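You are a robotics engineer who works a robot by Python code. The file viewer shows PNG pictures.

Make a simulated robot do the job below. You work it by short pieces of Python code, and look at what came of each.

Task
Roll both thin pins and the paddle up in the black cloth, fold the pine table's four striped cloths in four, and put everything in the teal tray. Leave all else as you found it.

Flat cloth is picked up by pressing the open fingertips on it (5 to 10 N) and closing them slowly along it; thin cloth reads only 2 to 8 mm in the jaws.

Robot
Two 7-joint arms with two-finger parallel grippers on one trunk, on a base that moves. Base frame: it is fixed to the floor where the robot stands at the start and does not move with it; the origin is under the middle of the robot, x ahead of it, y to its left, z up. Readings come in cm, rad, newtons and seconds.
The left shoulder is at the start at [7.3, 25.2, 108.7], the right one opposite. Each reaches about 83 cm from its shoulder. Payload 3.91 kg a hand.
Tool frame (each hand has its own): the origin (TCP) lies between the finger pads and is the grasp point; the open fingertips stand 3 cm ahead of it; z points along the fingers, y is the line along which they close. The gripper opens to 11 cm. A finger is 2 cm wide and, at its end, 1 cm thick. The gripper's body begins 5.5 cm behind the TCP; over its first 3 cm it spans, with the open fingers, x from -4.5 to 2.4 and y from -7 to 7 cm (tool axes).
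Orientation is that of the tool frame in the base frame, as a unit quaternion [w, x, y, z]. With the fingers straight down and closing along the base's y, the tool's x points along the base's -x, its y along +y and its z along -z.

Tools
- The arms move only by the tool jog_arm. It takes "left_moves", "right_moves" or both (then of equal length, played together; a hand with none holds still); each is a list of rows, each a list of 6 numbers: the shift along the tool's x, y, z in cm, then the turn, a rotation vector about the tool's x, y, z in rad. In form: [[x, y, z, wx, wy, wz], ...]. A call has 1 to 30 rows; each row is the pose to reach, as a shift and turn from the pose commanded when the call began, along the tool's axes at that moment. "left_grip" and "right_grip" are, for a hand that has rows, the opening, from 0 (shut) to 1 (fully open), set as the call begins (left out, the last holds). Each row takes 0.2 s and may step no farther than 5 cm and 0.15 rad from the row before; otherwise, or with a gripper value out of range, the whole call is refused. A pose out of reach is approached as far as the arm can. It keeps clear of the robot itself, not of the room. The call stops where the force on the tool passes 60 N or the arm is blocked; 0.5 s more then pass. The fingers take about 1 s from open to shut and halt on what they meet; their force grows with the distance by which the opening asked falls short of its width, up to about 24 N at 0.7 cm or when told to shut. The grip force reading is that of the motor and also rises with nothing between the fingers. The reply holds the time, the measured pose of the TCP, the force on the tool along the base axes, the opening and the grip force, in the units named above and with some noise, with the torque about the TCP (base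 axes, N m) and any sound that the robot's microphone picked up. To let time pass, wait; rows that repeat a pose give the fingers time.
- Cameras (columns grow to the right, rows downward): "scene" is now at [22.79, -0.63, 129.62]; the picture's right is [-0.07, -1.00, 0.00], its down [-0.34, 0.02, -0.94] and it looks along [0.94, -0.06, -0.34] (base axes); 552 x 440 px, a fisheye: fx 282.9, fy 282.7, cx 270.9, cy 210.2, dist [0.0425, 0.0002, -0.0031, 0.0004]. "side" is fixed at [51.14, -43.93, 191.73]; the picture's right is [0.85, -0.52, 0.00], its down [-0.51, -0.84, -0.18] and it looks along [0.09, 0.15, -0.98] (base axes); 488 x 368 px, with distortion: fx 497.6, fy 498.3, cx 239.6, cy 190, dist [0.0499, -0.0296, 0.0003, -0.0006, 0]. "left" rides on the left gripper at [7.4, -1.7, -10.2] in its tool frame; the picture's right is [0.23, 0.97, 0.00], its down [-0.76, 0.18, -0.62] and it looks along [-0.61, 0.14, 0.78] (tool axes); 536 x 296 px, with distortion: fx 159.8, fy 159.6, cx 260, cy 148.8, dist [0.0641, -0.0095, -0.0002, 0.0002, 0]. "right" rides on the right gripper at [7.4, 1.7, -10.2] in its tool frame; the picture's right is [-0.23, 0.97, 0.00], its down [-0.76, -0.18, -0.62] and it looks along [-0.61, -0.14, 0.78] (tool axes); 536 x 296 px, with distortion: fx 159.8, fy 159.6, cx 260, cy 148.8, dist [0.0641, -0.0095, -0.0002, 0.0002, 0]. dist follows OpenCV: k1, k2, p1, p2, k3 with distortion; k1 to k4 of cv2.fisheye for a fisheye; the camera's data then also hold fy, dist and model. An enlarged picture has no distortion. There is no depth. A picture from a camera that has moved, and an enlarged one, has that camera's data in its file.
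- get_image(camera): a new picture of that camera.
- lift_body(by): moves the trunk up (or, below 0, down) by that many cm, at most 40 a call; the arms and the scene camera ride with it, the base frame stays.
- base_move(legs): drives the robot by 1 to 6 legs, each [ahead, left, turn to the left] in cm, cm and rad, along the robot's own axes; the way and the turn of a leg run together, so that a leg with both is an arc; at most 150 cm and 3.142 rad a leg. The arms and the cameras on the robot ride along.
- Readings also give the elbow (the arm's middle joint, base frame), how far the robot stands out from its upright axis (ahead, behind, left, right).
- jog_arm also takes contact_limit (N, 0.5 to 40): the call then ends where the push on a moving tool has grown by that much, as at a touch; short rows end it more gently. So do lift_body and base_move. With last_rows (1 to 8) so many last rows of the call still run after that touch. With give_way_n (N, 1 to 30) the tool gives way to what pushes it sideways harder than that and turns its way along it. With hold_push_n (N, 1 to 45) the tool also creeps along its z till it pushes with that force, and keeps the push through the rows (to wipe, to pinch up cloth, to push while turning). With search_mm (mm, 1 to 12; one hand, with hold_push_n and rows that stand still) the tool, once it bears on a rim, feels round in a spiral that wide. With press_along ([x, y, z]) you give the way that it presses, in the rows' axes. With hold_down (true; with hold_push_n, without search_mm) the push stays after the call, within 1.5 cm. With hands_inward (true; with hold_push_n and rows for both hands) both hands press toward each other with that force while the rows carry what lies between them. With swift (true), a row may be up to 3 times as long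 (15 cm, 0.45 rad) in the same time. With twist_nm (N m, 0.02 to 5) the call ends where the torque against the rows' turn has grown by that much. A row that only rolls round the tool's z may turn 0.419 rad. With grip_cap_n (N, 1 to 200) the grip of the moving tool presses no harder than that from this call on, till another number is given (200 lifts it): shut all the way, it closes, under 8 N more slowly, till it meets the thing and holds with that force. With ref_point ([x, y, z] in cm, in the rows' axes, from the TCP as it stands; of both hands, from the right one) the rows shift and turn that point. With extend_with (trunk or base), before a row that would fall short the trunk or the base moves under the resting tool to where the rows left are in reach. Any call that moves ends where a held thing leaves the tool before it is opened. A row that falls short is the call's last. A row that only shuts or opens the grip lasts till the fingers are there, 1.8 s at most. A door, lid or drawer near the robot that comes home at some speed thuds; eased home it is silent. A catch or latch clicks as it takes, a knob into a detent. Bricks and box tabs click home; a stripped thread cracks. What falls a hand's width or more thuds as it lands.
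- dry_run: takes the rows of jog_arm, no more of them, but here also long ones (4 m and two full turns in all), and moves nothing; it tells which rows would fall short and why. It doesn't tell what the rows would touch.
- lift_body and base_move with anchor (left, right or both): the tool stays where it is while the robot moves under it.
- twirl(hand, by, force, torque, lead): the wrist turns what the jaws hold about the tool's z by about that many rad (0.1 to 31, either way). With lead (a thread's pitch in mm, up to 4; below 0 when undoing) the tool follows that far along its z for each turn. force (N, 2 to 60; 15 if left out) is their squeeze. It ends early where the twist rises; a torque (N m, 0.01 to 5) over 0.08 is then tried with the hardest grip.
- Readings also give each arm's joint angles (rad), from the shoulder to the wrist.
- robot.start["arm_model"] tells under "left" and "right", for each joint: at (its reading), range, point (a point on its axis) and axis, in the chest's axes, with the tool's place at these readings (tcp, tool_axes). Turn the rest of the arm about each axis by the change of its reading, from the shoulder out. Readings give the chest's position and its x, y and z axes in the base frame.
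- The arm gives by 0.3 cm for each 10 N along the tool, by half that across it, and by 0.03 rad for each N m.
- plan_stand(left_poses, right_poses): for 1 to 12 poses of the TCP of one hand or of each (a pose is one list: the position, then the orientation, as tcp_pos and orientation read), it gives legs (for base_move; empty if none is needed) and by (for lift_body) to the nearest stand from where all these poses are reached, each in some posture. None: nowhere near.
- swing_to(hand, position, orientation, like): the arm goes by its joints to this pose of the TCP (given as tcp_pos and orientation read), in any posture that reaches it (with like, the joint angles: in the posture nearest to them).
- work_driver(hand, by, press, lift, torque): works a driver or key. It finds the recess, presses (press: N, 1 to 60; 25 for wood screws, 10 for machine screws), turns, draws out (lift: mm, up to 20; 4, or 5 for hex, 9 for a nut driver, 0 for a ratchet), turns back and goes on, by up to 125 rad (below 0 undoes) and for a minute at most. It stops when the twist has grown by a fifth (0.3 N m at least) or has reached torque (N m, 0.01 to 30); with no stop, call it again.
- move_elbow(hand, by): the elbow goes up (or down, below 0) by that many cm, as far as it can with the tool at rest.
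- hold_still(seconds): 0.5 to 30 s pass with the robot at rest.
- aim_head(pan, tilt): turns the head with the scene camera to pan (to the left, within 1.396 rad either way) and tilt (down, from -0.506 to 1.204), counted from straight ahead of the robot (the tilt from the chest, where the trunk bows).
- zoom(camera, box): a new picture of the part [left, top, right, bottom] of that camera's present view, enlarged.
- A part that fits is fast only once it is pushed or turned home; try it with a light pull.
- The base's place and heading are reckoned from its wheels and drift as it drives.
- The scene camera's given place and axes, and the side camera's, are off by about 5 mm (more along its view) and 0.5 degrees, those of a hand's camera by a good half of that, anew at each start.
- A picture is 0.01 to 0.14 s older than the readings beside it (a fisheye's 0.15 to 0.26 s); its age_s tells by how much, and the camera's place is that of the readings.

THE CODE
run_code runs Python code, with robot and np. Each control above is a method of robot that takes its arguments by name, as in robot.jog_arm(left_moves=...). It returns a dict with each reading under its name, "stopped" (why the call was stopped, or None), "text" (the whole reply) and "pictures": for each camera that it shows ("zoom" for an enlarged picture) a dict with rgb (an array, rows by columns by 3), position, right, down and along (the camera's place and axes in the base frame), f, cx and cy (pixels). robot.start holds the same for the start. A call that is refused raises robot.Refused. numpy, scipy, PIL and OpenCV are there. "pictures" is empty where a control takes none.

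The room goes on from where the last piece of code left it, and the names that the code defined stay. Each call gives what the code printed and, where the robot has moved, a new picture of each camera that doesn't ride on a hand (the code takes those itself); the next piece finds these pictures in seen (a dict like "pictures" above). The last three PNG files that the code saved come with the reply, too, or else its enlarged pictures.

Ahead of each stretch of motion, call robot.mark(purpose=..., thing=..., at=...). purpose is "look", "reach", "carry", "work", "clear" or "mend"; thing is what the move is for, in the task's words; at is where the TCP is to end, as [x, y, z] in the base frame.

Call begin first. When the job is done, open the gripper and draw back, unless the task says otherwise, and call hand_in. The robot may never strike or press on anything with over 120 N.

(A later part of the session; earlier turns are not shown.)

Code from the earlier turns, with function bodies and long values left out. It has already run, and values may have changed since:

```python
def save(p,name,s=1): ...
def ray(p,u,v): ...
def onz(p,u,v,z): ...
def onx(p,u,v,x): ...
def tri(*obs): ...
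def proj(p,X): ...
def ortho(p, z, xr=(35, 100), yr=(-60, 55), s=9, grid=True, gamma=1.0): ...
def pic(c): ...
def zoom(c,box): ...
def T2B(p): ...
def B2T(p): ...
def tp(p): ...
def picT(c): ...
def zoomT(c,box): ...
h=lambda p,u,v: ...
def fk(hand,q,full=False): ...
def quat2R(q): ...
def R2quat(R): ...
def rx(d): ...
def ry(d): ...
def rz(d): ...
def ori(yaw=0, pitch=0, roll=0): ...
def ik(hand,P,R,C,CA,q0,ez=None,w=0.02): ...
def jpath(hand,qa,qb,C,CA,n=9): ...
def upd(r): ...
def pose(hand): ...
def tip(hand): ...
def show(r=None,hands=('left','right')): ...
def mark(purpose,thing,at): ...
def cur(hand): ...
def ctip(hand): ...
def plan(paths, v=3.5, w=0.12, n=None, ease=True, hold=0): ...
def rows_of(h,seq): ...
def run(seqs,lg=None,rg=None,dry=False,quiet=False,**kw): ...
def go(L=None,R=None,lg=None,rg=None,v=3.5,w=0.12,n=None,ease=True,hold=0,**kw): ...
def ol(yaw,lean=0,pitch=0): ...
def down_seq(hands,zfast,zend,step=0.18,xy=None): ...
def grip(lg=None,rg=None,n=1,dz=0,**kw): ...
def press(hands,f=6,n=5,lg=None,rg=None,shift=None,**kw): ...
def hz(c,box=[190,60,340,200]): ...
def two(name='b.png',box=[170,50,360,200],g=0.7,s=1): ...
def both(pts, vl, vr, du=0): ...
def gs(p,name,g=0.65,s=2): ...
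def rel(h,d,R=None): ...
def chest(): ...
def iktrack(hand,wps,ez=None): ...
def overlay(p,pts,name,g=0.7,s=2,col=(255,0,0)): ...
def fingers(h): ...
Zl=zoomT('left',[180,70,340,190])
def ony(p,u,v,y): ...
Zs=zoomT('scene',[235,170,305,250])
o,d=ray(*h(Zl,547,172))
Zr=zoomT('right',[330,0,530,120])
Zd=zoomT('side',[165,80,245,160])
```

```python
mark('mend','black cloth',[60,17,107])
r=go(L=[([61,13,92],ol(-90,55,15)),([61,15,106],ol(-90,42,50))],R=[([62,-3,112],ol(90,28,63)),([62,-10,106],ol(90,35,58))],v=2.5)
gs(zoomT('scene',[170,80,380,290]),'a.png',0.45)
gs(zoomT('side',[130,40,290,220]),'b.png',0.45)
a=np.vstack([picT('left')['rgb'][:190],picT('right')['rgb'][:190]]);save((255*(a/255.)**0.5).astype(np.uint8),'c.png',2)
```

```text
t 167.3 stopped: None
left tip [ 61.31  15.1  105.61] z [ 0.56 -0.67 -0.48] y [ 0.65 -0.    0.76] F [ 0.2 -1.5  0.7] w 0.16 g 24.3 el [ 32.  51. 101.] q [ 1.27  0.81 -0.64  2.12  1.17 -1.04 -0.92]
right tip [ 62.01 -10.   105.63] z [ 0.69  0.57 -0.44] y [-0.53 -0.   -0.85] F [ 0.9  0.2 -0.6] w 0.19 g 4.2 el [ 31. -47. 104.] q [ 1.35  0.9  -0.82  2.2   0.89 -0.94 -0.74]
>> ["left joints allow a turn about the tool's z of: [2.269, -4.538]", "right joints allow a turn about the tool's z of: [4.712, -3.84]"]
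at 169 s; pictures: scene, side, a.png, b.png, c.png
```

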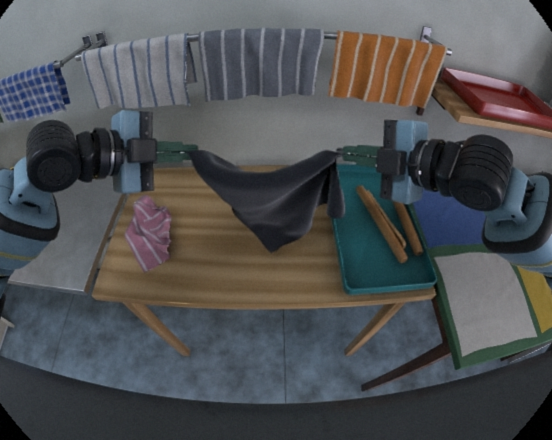

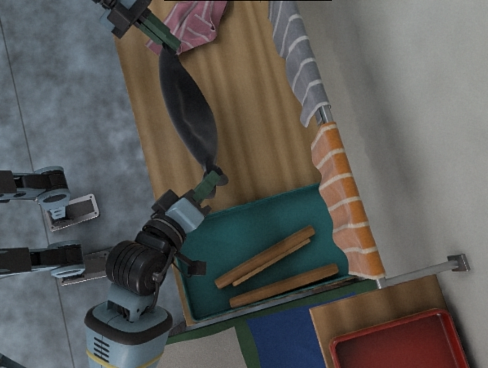

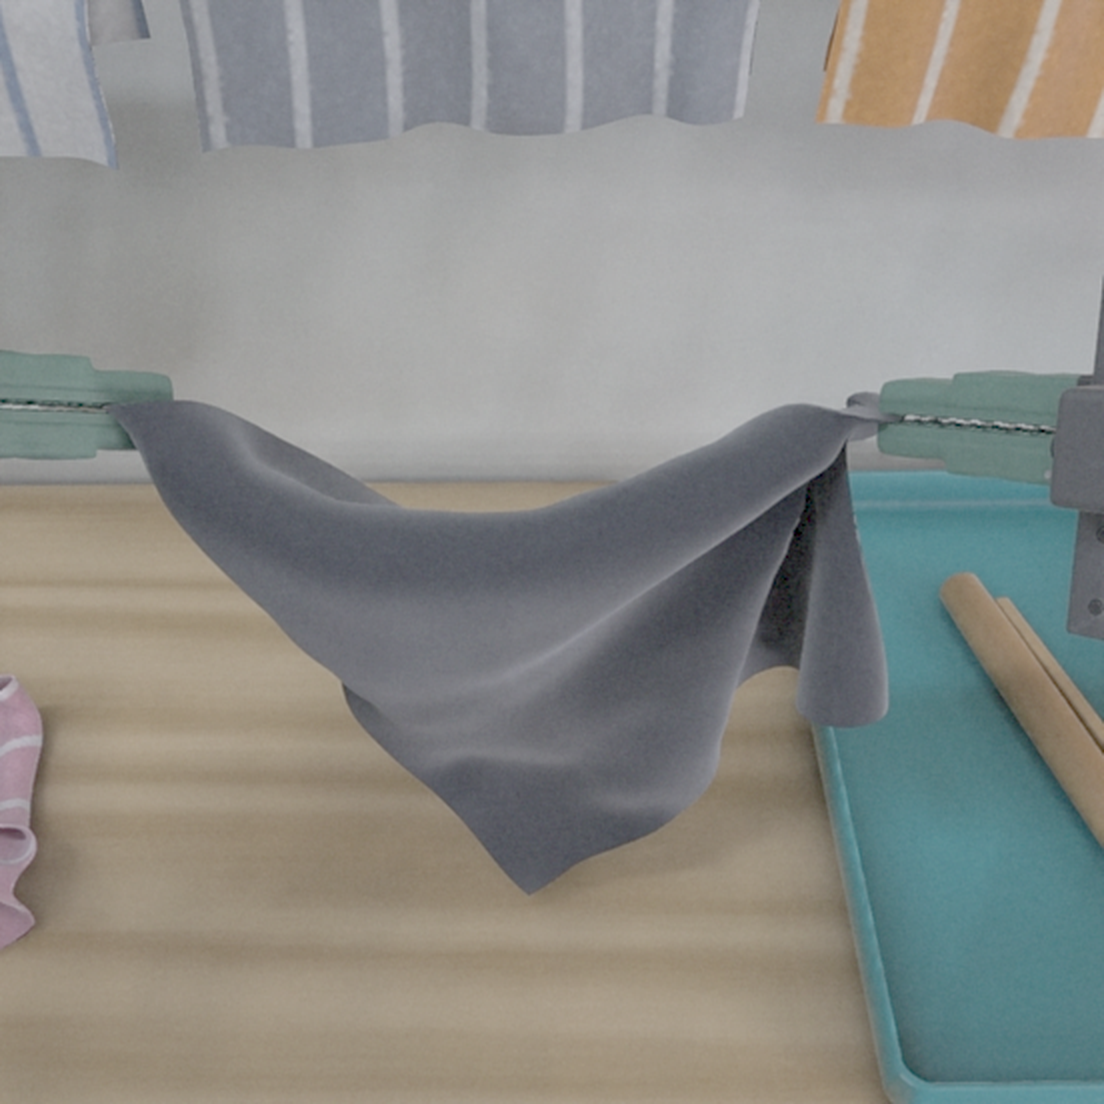

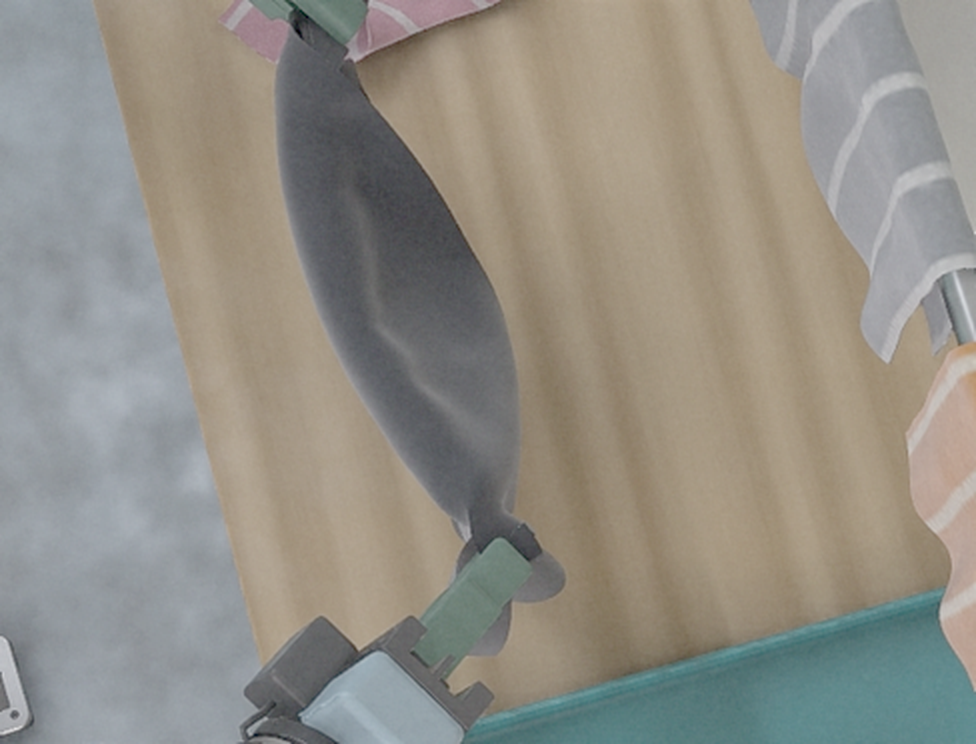

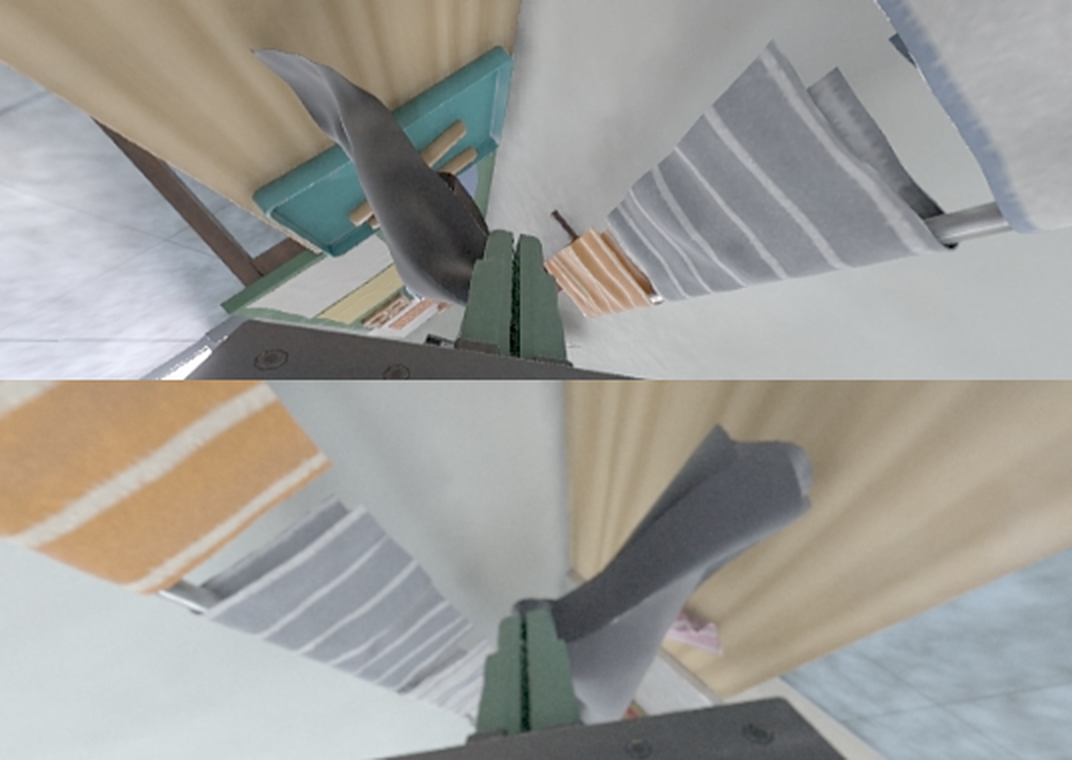

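```python
mark('mend','black cloth',[60,-14,98])
r=go(L=[([61.5,10,114],ol(-90,38,62))],R=[([62,-8,104],ol(90,40,45))],v=2.5)
r=go(R=[([61.5,-11,101],ol(90,48,25)),([61.5,-9,93],ol(90,55,5))],rg=4,v=2.5,grip_cap_n=200)
Zs=zoomT('scene',[160,80,330,280]);gs(Zs,'a.png',0.45)
Zd=zoomT('side',[130,20,250,140]);gs(Zd,'b.png',0.45)
a=np.vstack([picT('left')['rgb'][:190],picT('right')['rgb'][:190]]);save((255*(a/255.)**0.5).astype(np.uint8),'c.png',2)
```

```text
t 170.2 stopped: None
left tip [ 61.93  10.   113.62] z [ 0.69 -0.61 -0.38] y [ 0.48 -0.    0.88] F [ 0.2 -1.5  0.8] w 0.16 g 23.6 el [ 37.  46. 103.] q [ 1.46  0.64 -0.7   2.17  0.88 -1.18 -0.76]
right tip [ 62.02  -8.03 103.69] z [ 0.54  0.64 -0.54] y [-0.71 -0.   -0.71] F [ 0.6 -0.  -0.2] w 0.19 g 4.7 el [ 33. -45. 104.] q [ 1.41  0.83 -0.84  2.08  1.16 -0.99 -0.81]
>> ["left joints allow a turn about the tool's z of: [4.014, -3.665]", "right joints allow a turn about the tool's z of: [4.538, -2.269]"]
t 172.3 stopped: None
right tip [61.47 -9.01 92.62] z [ 0.05  0.82 -0.57] y [-1.   -0.   -0.09] F [0.6 0.3 0.2] w 4.0 g 0.1 el [ 34. -43. 101.] q [ 1.32  0.72 -0.85  1.57  1.83 -1.17 -1.09]
>> ["right joints allow a turn about the tool's z of: [4.189, -1.92]"]
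at 174 s; pictures: scene, side, a.png, b.png, c.png
```

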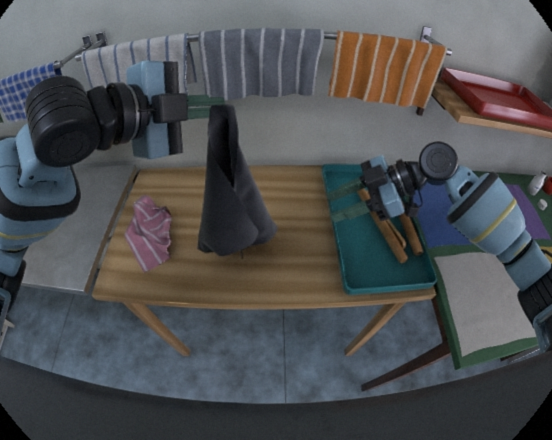

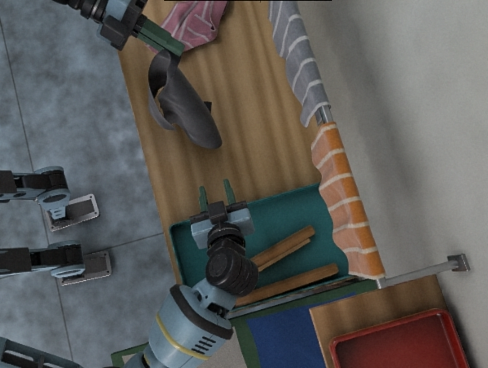

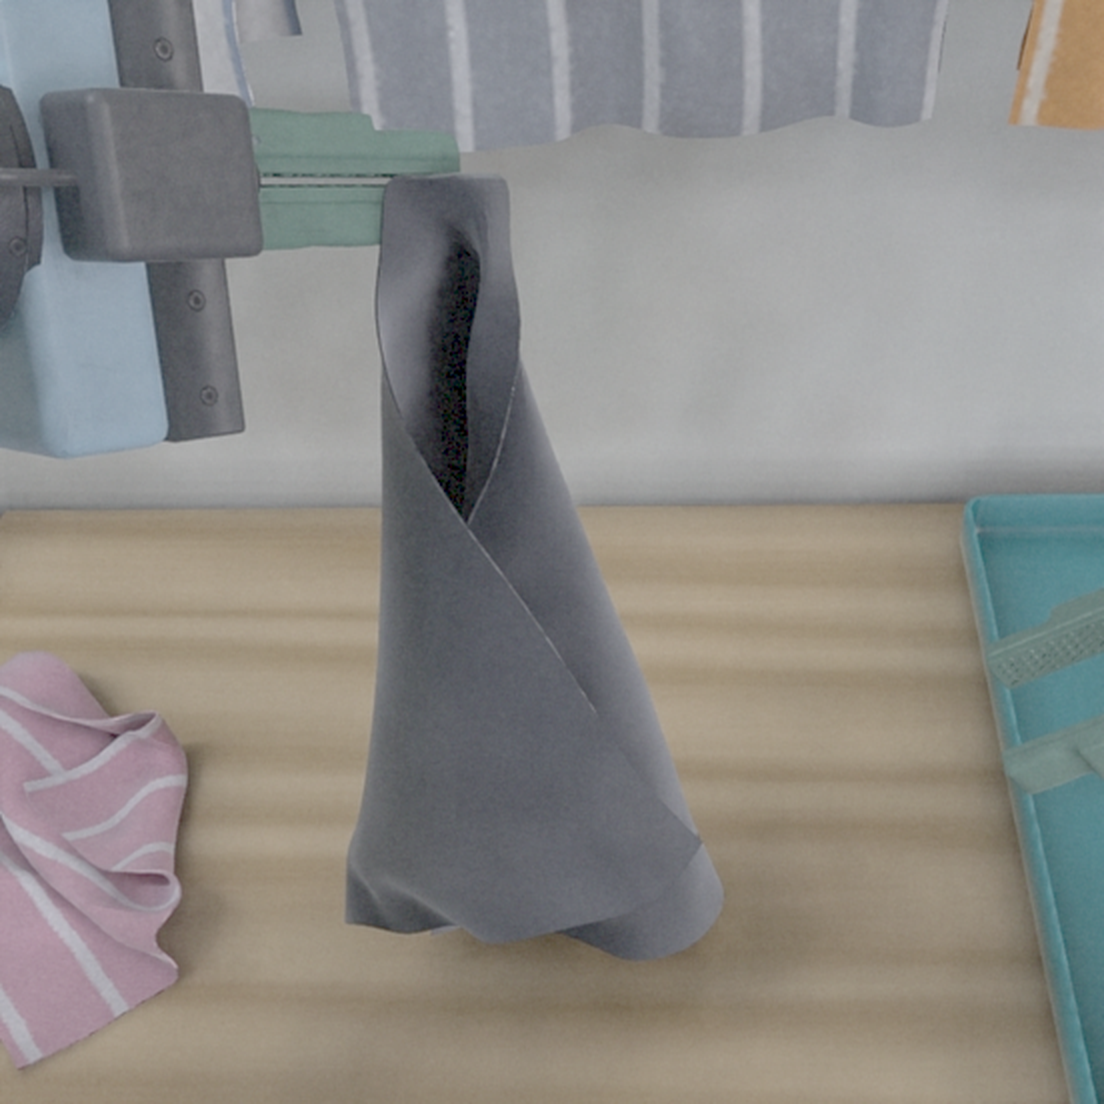

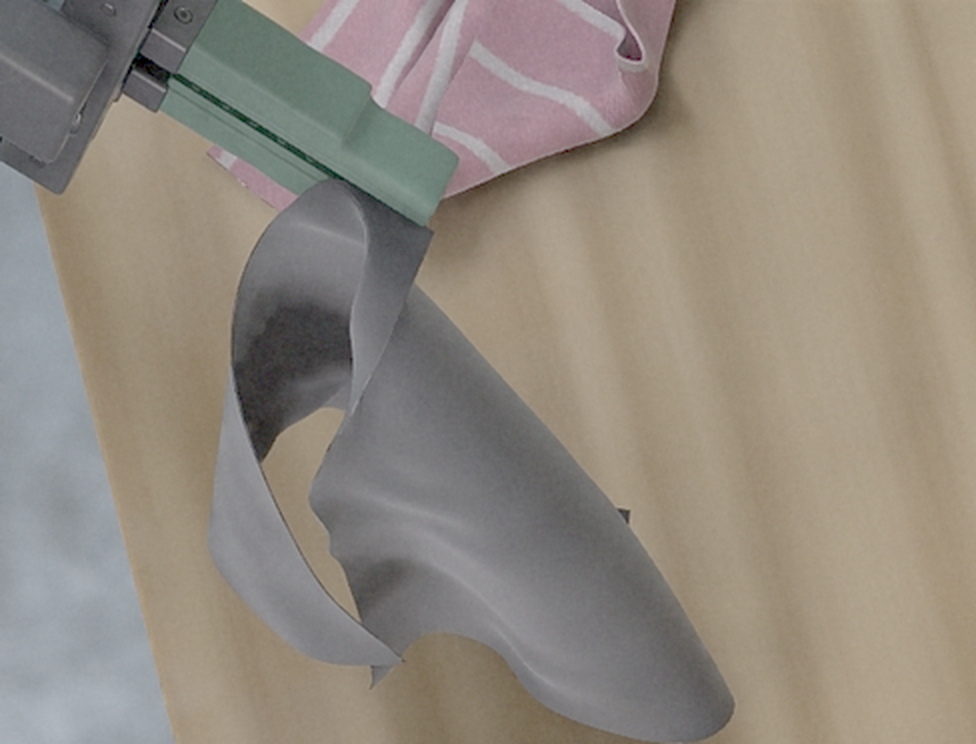

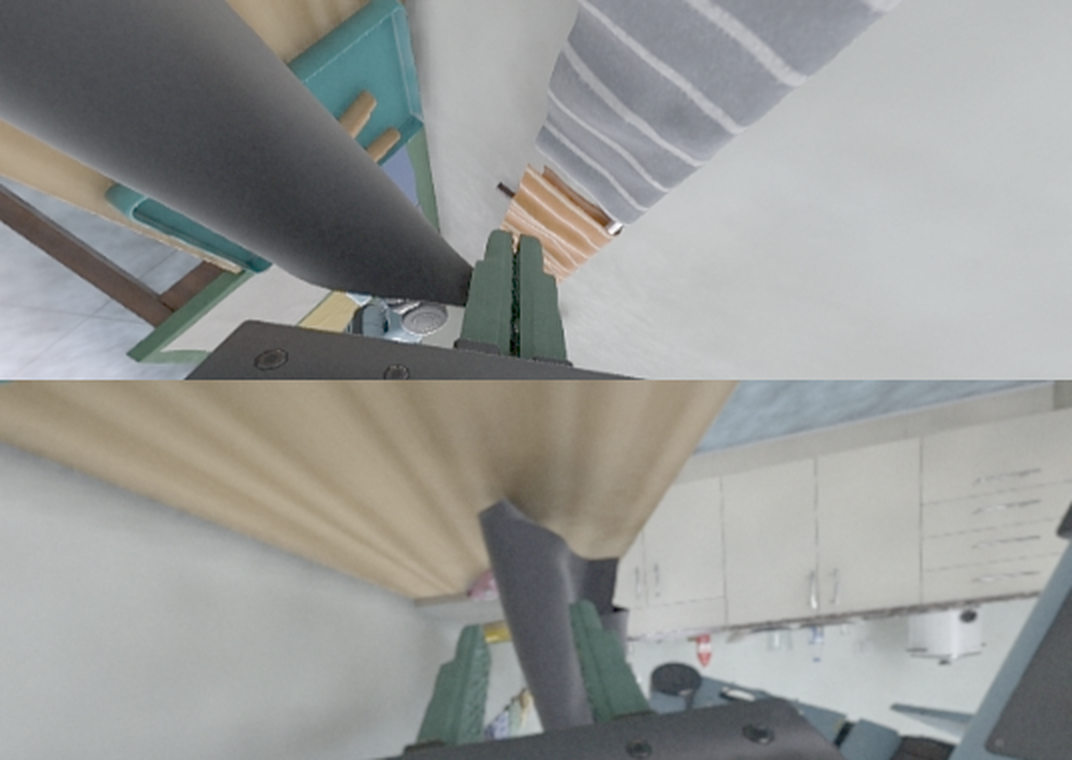

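```python
Zs=zoomT('scene',[190,190,290,270]);gs(Zs,'a.png',0.45)
Zd=zoomT('side',[140,80,230,155]);gs(Zd,'b.png',0.45)
Zr=zoomT('right',[220,40,340,150]);gs(Zr,'c.png',0.45)
```

```text
at 177 s; pictures: a.png, b.png, c.png
```

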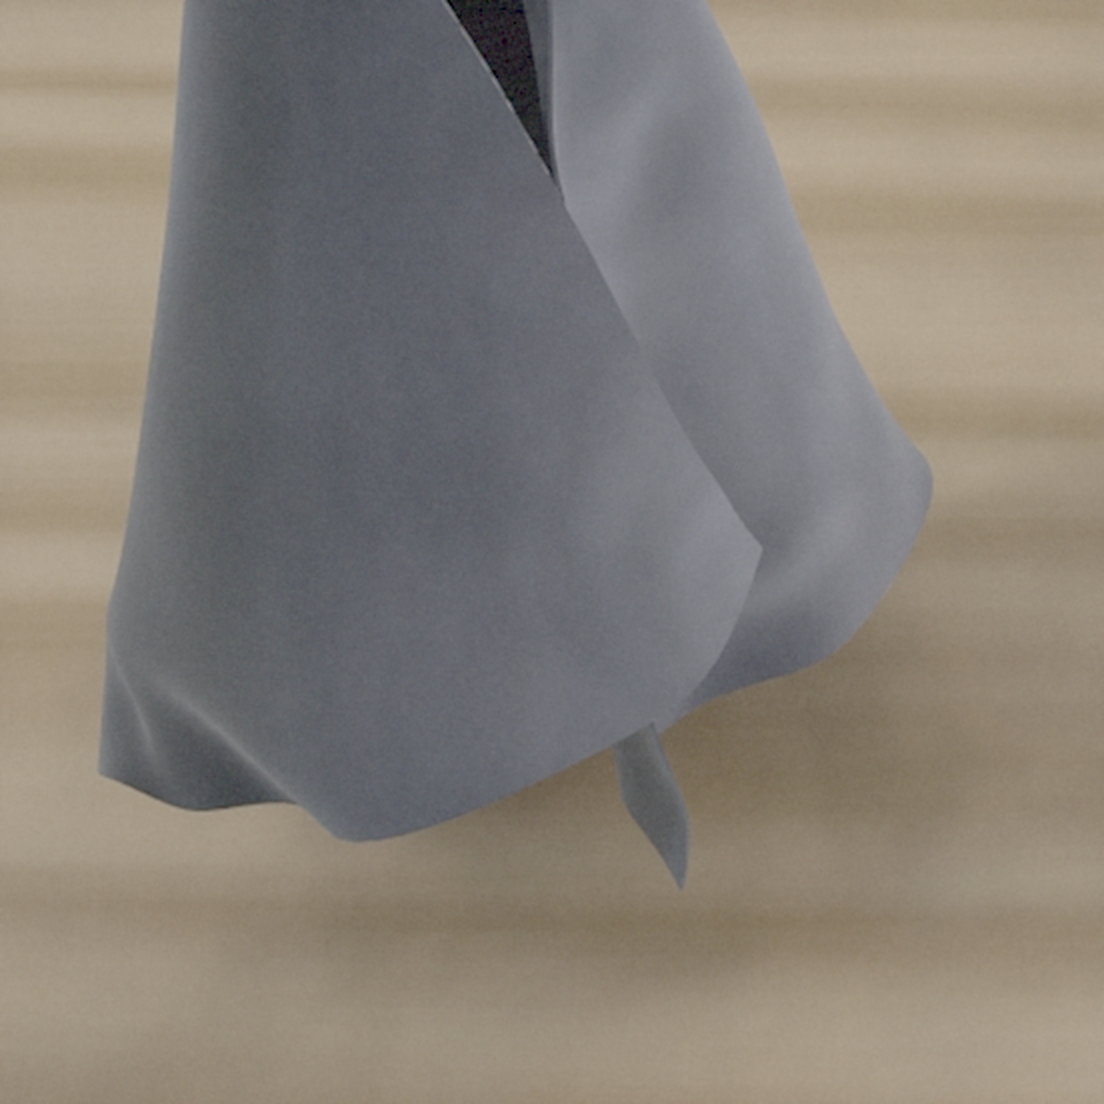

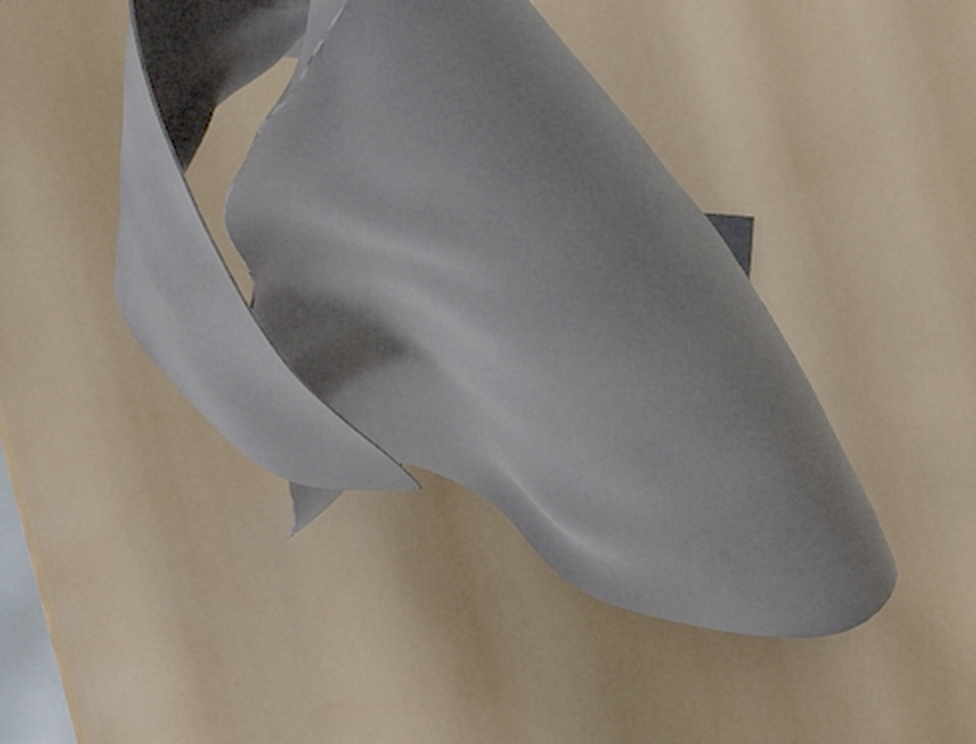

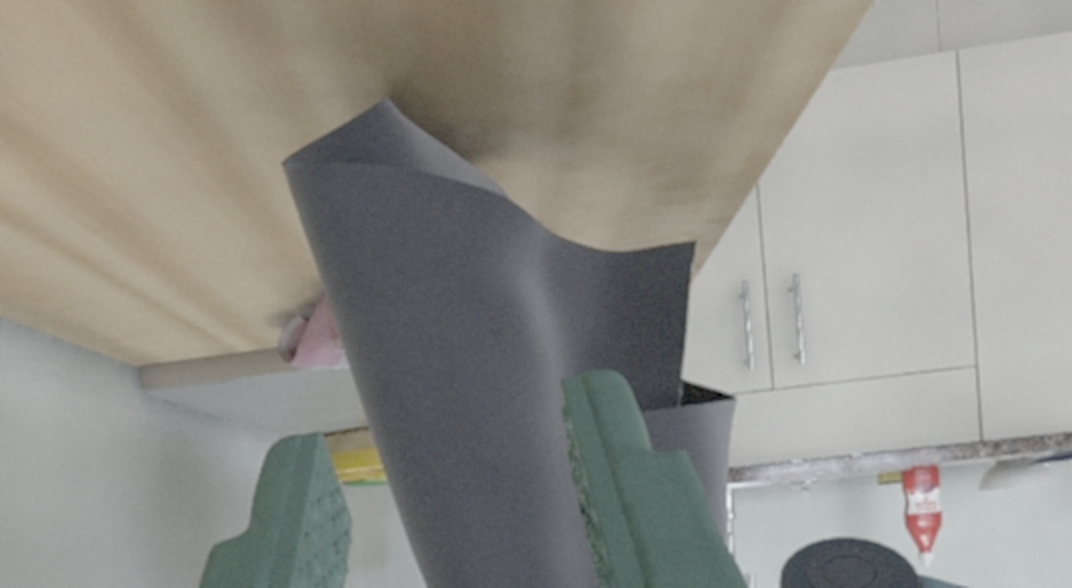

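```python
A_=tri(h(Zs,762,548),h(Zd,420,488));B_=tri(h(Zs,682,890),h(Zd,291,538),h(Zr,695,242))
print(A_,B_);t=tip('left');print(np.linalg.norm(A_[0]-t),np.linalg.norm(B_[0]-t),onz(*h(Zd,753,216),78.2))
print(tri(h(Zs,682,890),h(Zd,291,538)))
```

```text
(array([57.18,  5.31, 90.34]), [0.11, 0.11]) (array([53.69,  6.79, 85.24]), [0.36, 0.28, 0.21])
24.23087221237326 29.736764921469625 [66.17 13.88 78.2 ]
(array([53.86,  6.92, 84.39]), [0.16, 0.16])
at 177 s; pictures: none, as the robot has not moved
```

```python
mark('mend','black cloth',[48,6.8,87])
wp=[([54,-6,90.5],ol(55,62)),([49.5,1,87.5],ol(15,70)),([50.5,6.8,86.2],ol(0,74))]
r=go(R=wp,dry=True)
if 'short' not in r['text']:
    r=go(R=wp,rg=3.6,v=2.5)
    Zs=zoomT('scene',[190,190,310,310]);gs(Zs,'a.png',0.45)
    Zd=zoomT('side',[120,80,230,170]);gs(Zd,'b.png',0.45)
    Zr=zoomT('right',[190,50,340,180]);gs(Zr,'c.png',0.45)
```

```text
every row is in reach
t 180.7 stopped: None
right tip [50.47  6.85 85.85] z [ 0.96 -0.   -0.28] y [0. 1. 0.] F [ 0.4 -0.2 -0.8] w 3.6 g 0.1 el [ 13. -17.  83.] q [ 0.39 -0.07 -1.    1.93 -1.12 -1.16  0.98]
>> ["right joints allow a turn about the tool's z of: [0.0, -5.411]"]
at 181 s; pictures: scene, side, a.png, b.png, c.png
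```

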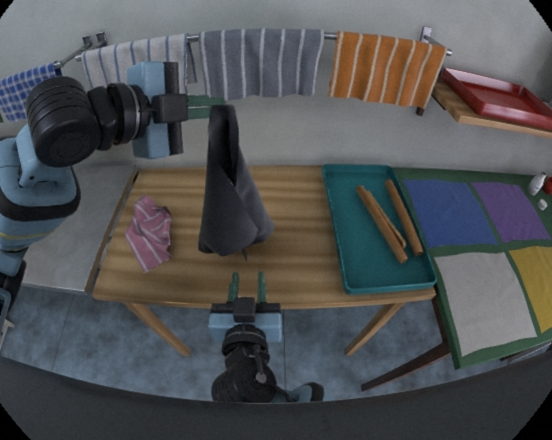

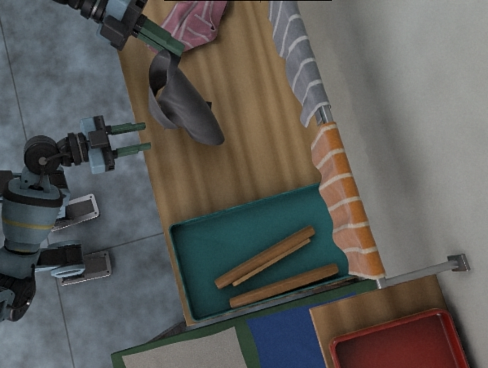

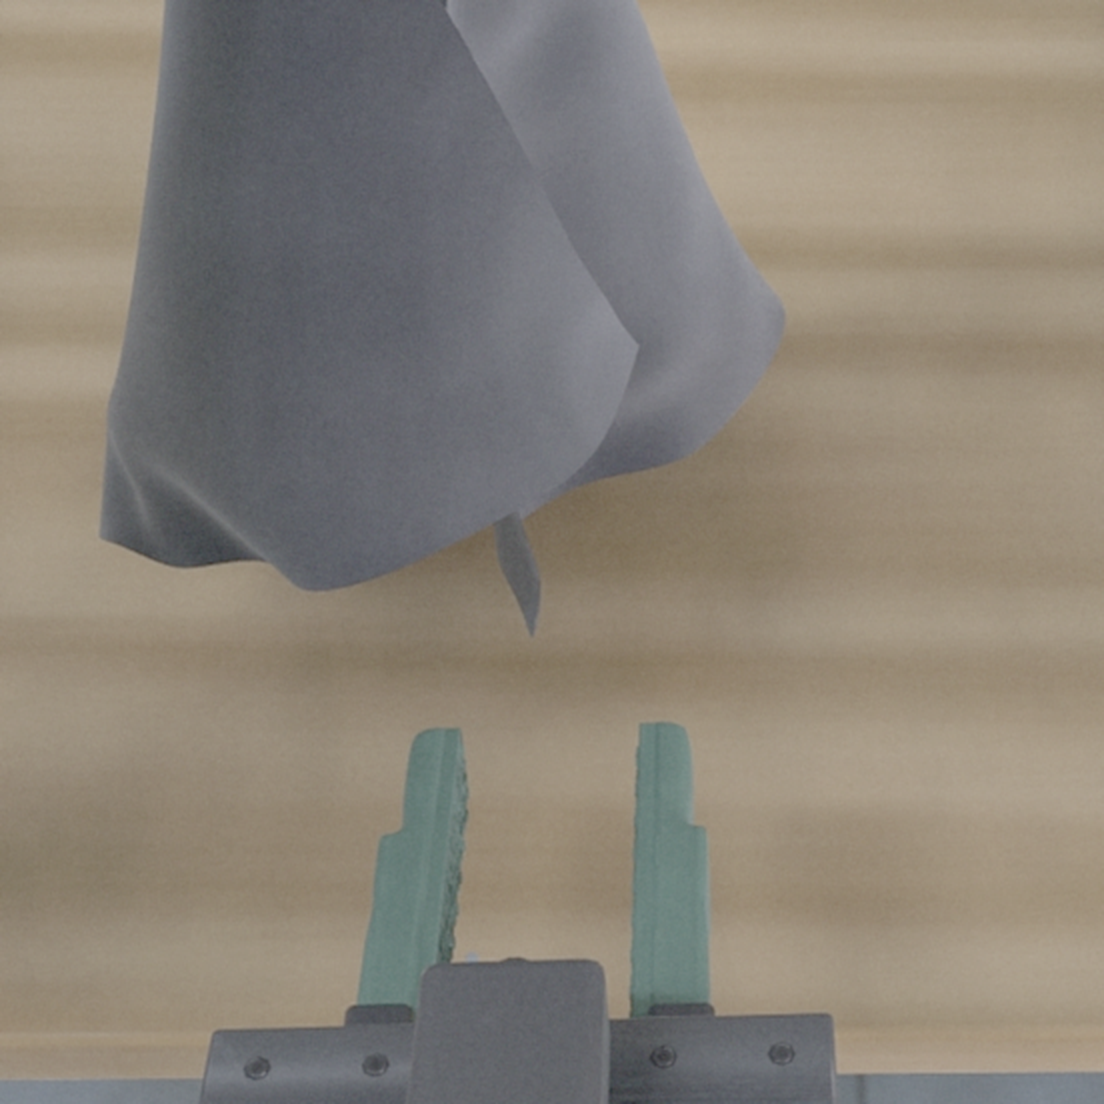

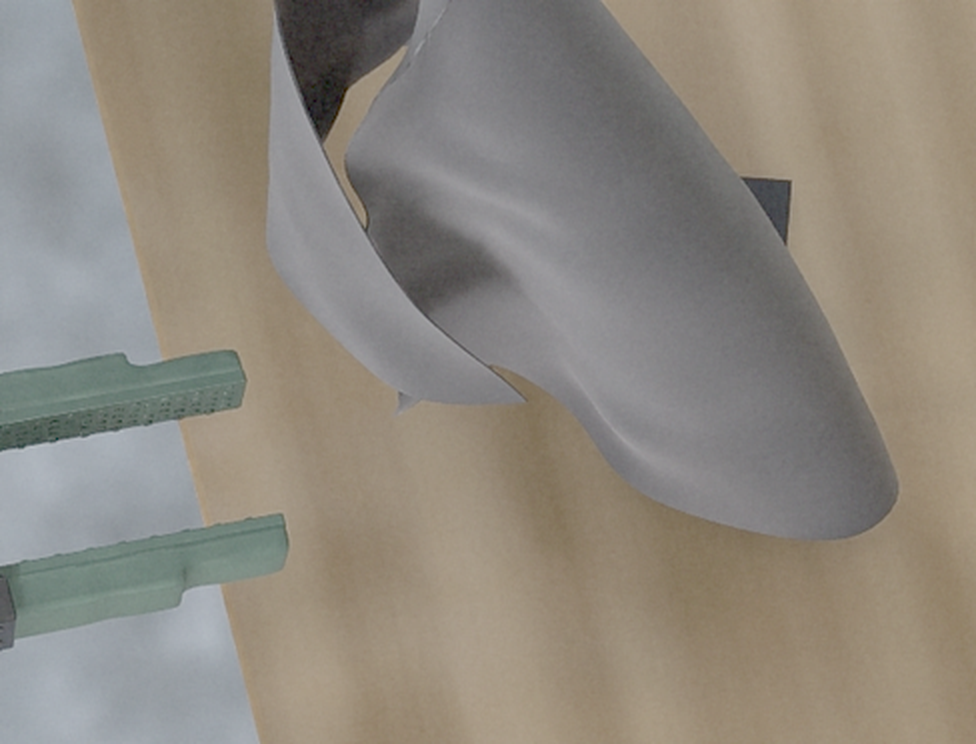

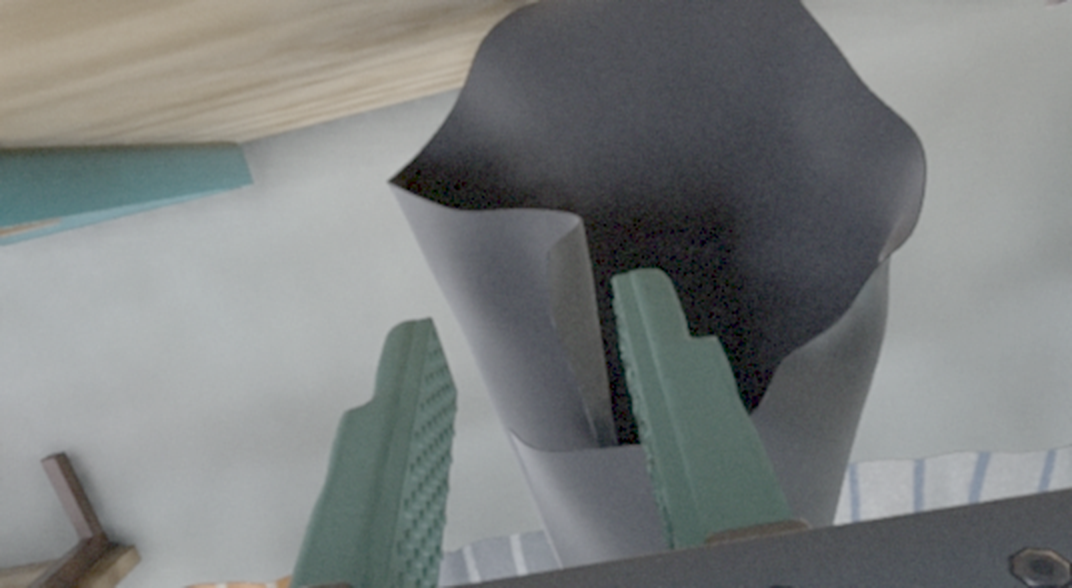

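```python
B_=tri(h(Zs,532,636),h(Zd,399,414),h(Zr,548,258));print(B_,tri(h(Zs,532,636),h(Zd,399,414)),tri(h(Zd,399,414),h(Zr,548,258)))
c=B_[0]
r=go(R=[([c[0]+2.3,c[1]+0.3,c[2]+1.1],ol(0,74))],v=1.2)
r=grip(rg=0,grip_cap_n=200)
Zs=zoomT('scene',[190,190,310,310]);gs(Zs,'a.png',0.45)
Zr=zoomT('right',[190,50,340,180]);gs(Zr,'c.png',0.45)
```

```text
(array([53.75,  7.74, 84.96]), [0.28, 0.27, 0.13]) (array([53.9 ,  7.89, 84.32]), [0.18, 0.18]) (array([54.01,  7.73, 85.14]), [0.05, 0.05])
t 182.4 stopped: None
right tip [56.04  7.99 85.69] z [ 0.96 -0.   -0.28] y [0. 1. 0.] F [ 0.5 -0.1 -0.9] w 3.6 g 0.0 el [ 17. -15.  83.] q [ 0.51 -0.13 -0.91  1.78 -1.04 -1.1   0.97]
>> ["right joints allow a turn about the tool's z of: [0.0, -5.411]"]
t 183.2 stopped: None
right tip [56.03  7.99 85.71] z [ 0.96 -0.   -0.27] y [ 0.    1.   -0.01] F [ 0.4  0.1 -1. ] w 0.18 g 24.2 el [ 17. -15.  83.] q [ 0.51 -0.14 -0.91  1.78 -1.04 -1.11  0.97]
>> ["right joints allow a turn about the tool's z of: [0.0, -5.411]"]
at 183 s; pictures: scene, side, a.png, c.png
```

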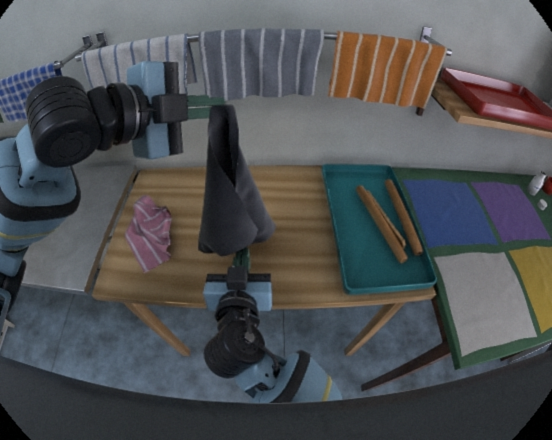

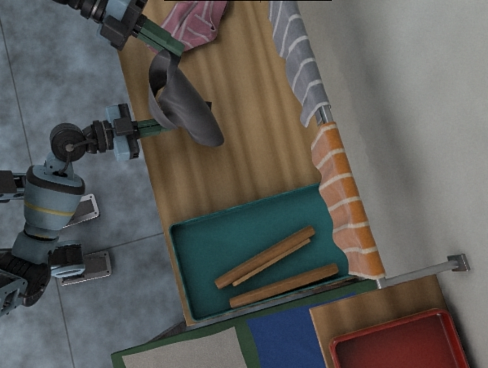

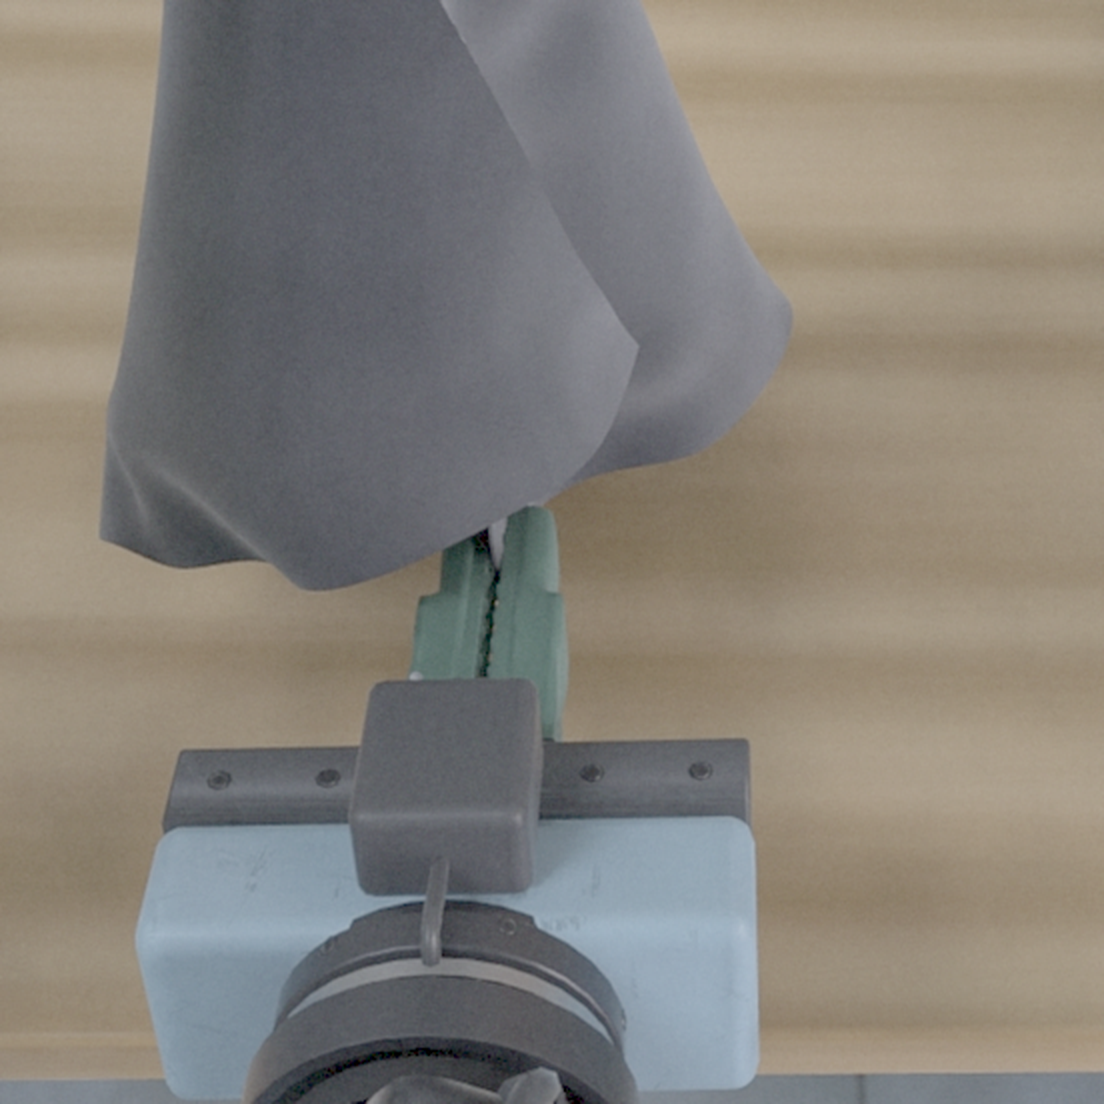

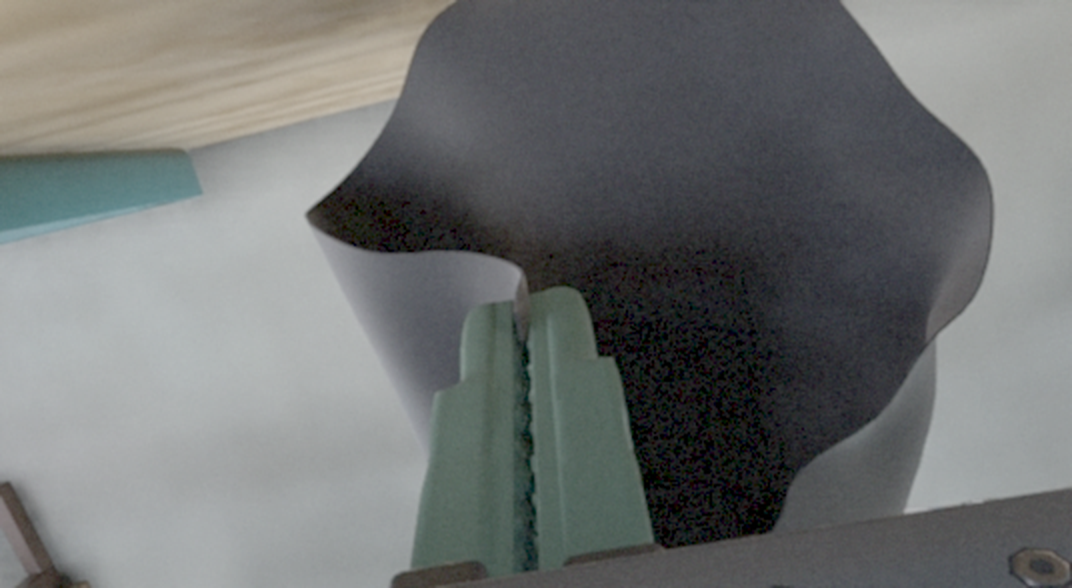

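```python
mark('mend','black cloth',[58,-7,114])
Lw=[([61.5,12,113.5],ol(-90,36,62)),([61,17,113],ol(-90,32,60)),([60,21.5,111.5],ol(-90,28,58))]
Rw=[([57,-1,91.5],ol(30,50,15)),([59,-7,102],ol(70,25,40)),([60.7,-6.5,112.3],ol(90,12,58))]
r=go(L=Lw,R=Rw,dry=True)
if 'short' not in r['text']:
    r=go(L=Lw,R=Rw,v=2.8)
    Zs=zoomT('scene',[130,70,380,290]);gs(Zs,'a.png',0.45)
    a=np.vstack([picT('left')['rgb'][:190],picT('right')['rgb'][:190]]);save((255*(a/255.)**0.5).astype(np.uint8),'c.png',2)
```

```text
every row is in reach
t 187.3 stopped: None
left tip [ 60.36  21.6  111.14] z [ 0.74 -0.47 -0.47] y [0.54 0.   0.84] F [-0.  -1.5  0.9] w 0.16 g 23.7 el [ 30.  54. 105.] q [ 1.34  0.95 -0.57  2.28  1.02 -1.18 -0.77]
right tip [ 60.73  -6.45 111.94] z [ 0.83  0.21 -0.52] y [-0.53 -0.   -0.85] F [ 0.5 -0.2 -0.8] w 0.18 g 23.4 el [ 41. -37. 106.] q [ 1.61  0.51 -0.88  2.25  0.58 -1.73 -0.47]
>> ["left joints allow a turn about the tool's z of: [2.443, -4.538]", "right joints allow a turn about the tool's z of: [2.967, -3.491]"]
at 188 s; pictures: scene, side, a.png, c.png
```

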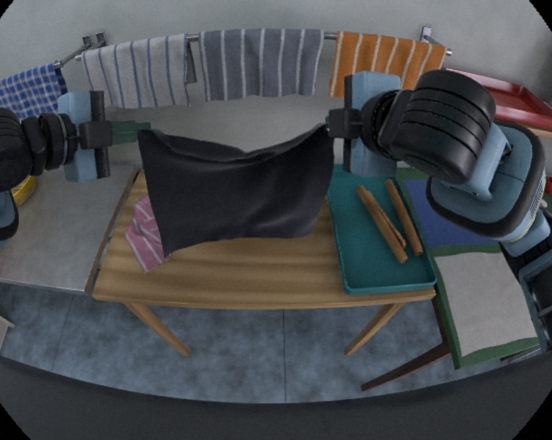

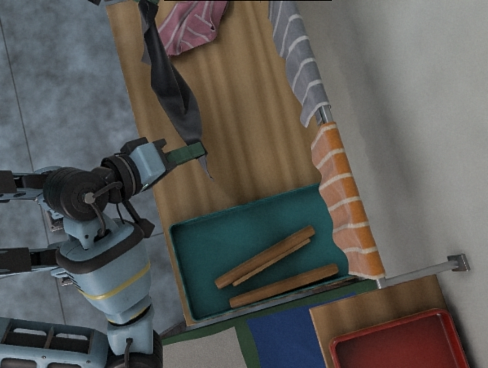

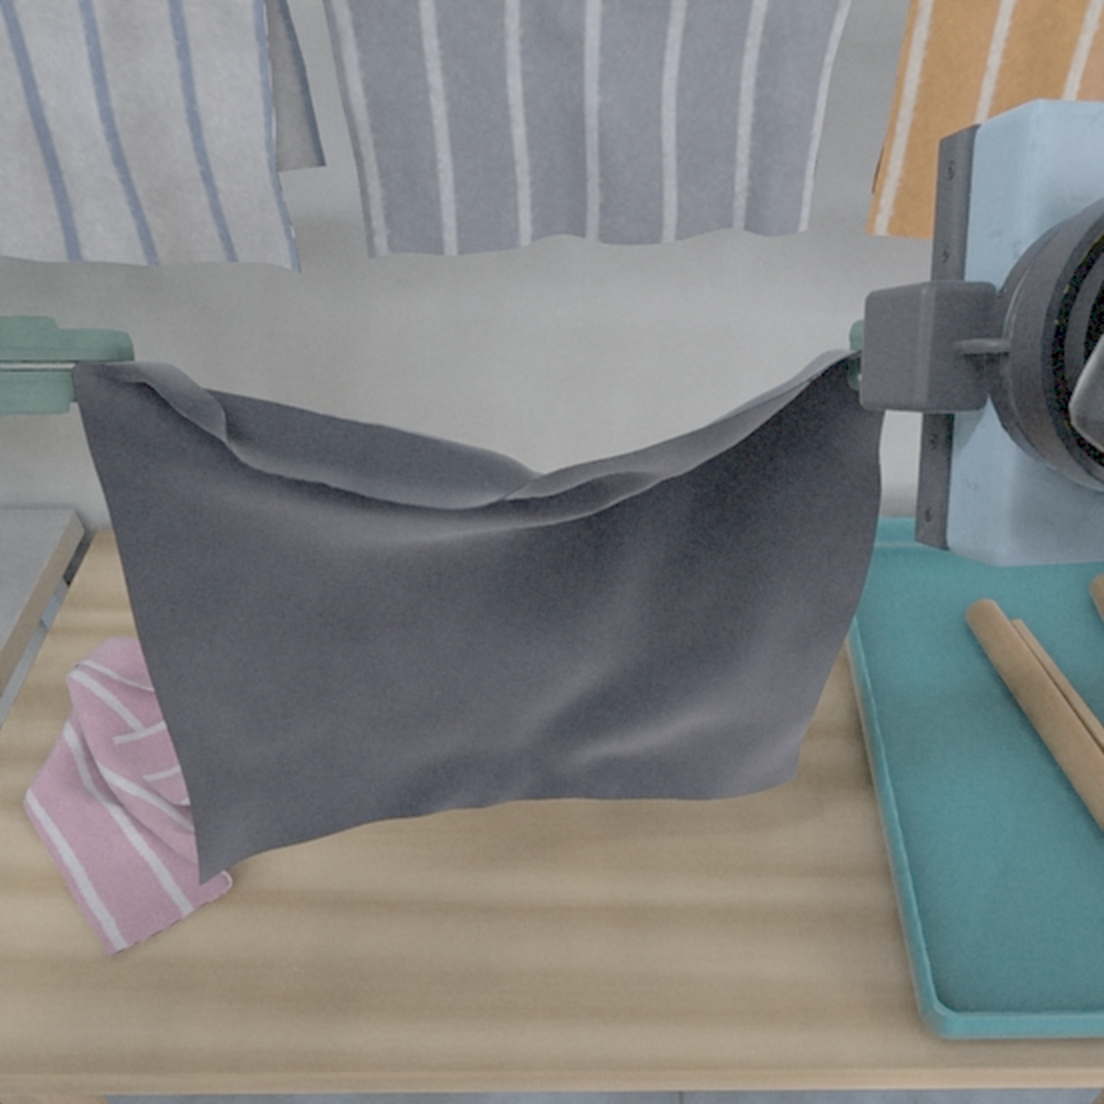

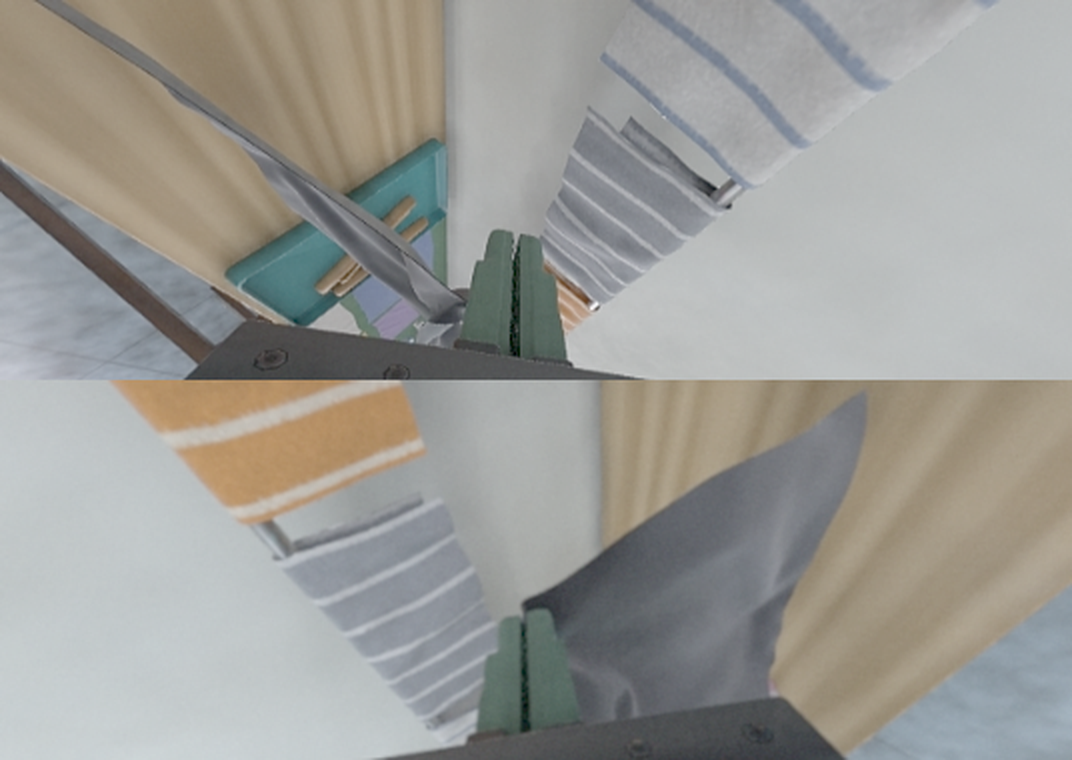

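```python
r=go(L=[rel('left',[0,0.8,0])],R=[rel('right',[0,-1.8,0])],v=0.6,contact_limit=2.5)
Zs=zoomT('scene',[130,70,380,290]);gs(Zs,'a.png',0.45)
gs(zoomT('side',[120,0,260,190]),'b.png',0.45)
gs(zoomT('scene',[140,90,260,190]),'c.png',0.45)
```

```text
t 190.6 stopped: None
left tip [ 60.36  22.41 111.12] z [ 0.75 -0.47 -0.47] y [0.54 0.   0.84] F [ 0.2 -1.6  0.8] w 0.16 g 24.0 el [ 29.  55. 105.] q [ 1.32  0.98 -0.55  2.27  1.04 -1.16 -0.78]
right tip [ 60.74  -8.29 111.92] z [ 0.83  0.21 -0.52] y [-0.53  0.   -0.85] F [ 0.4 -0.1 -0.8] w 0.18 g 23.7 el [ 40. -38. 106.] q [ 1.59  0.57 -0.85  2.27  0.61 -1.7  -0.48]
>> ["left joints allow a turn about the tool's z of: [2.443, -4.538]", "right joints allow a turn about the tool's z of: [3.142, -3.491]"]
at 192 s; pictures: scene, side, a.png, b.png, c.png
```

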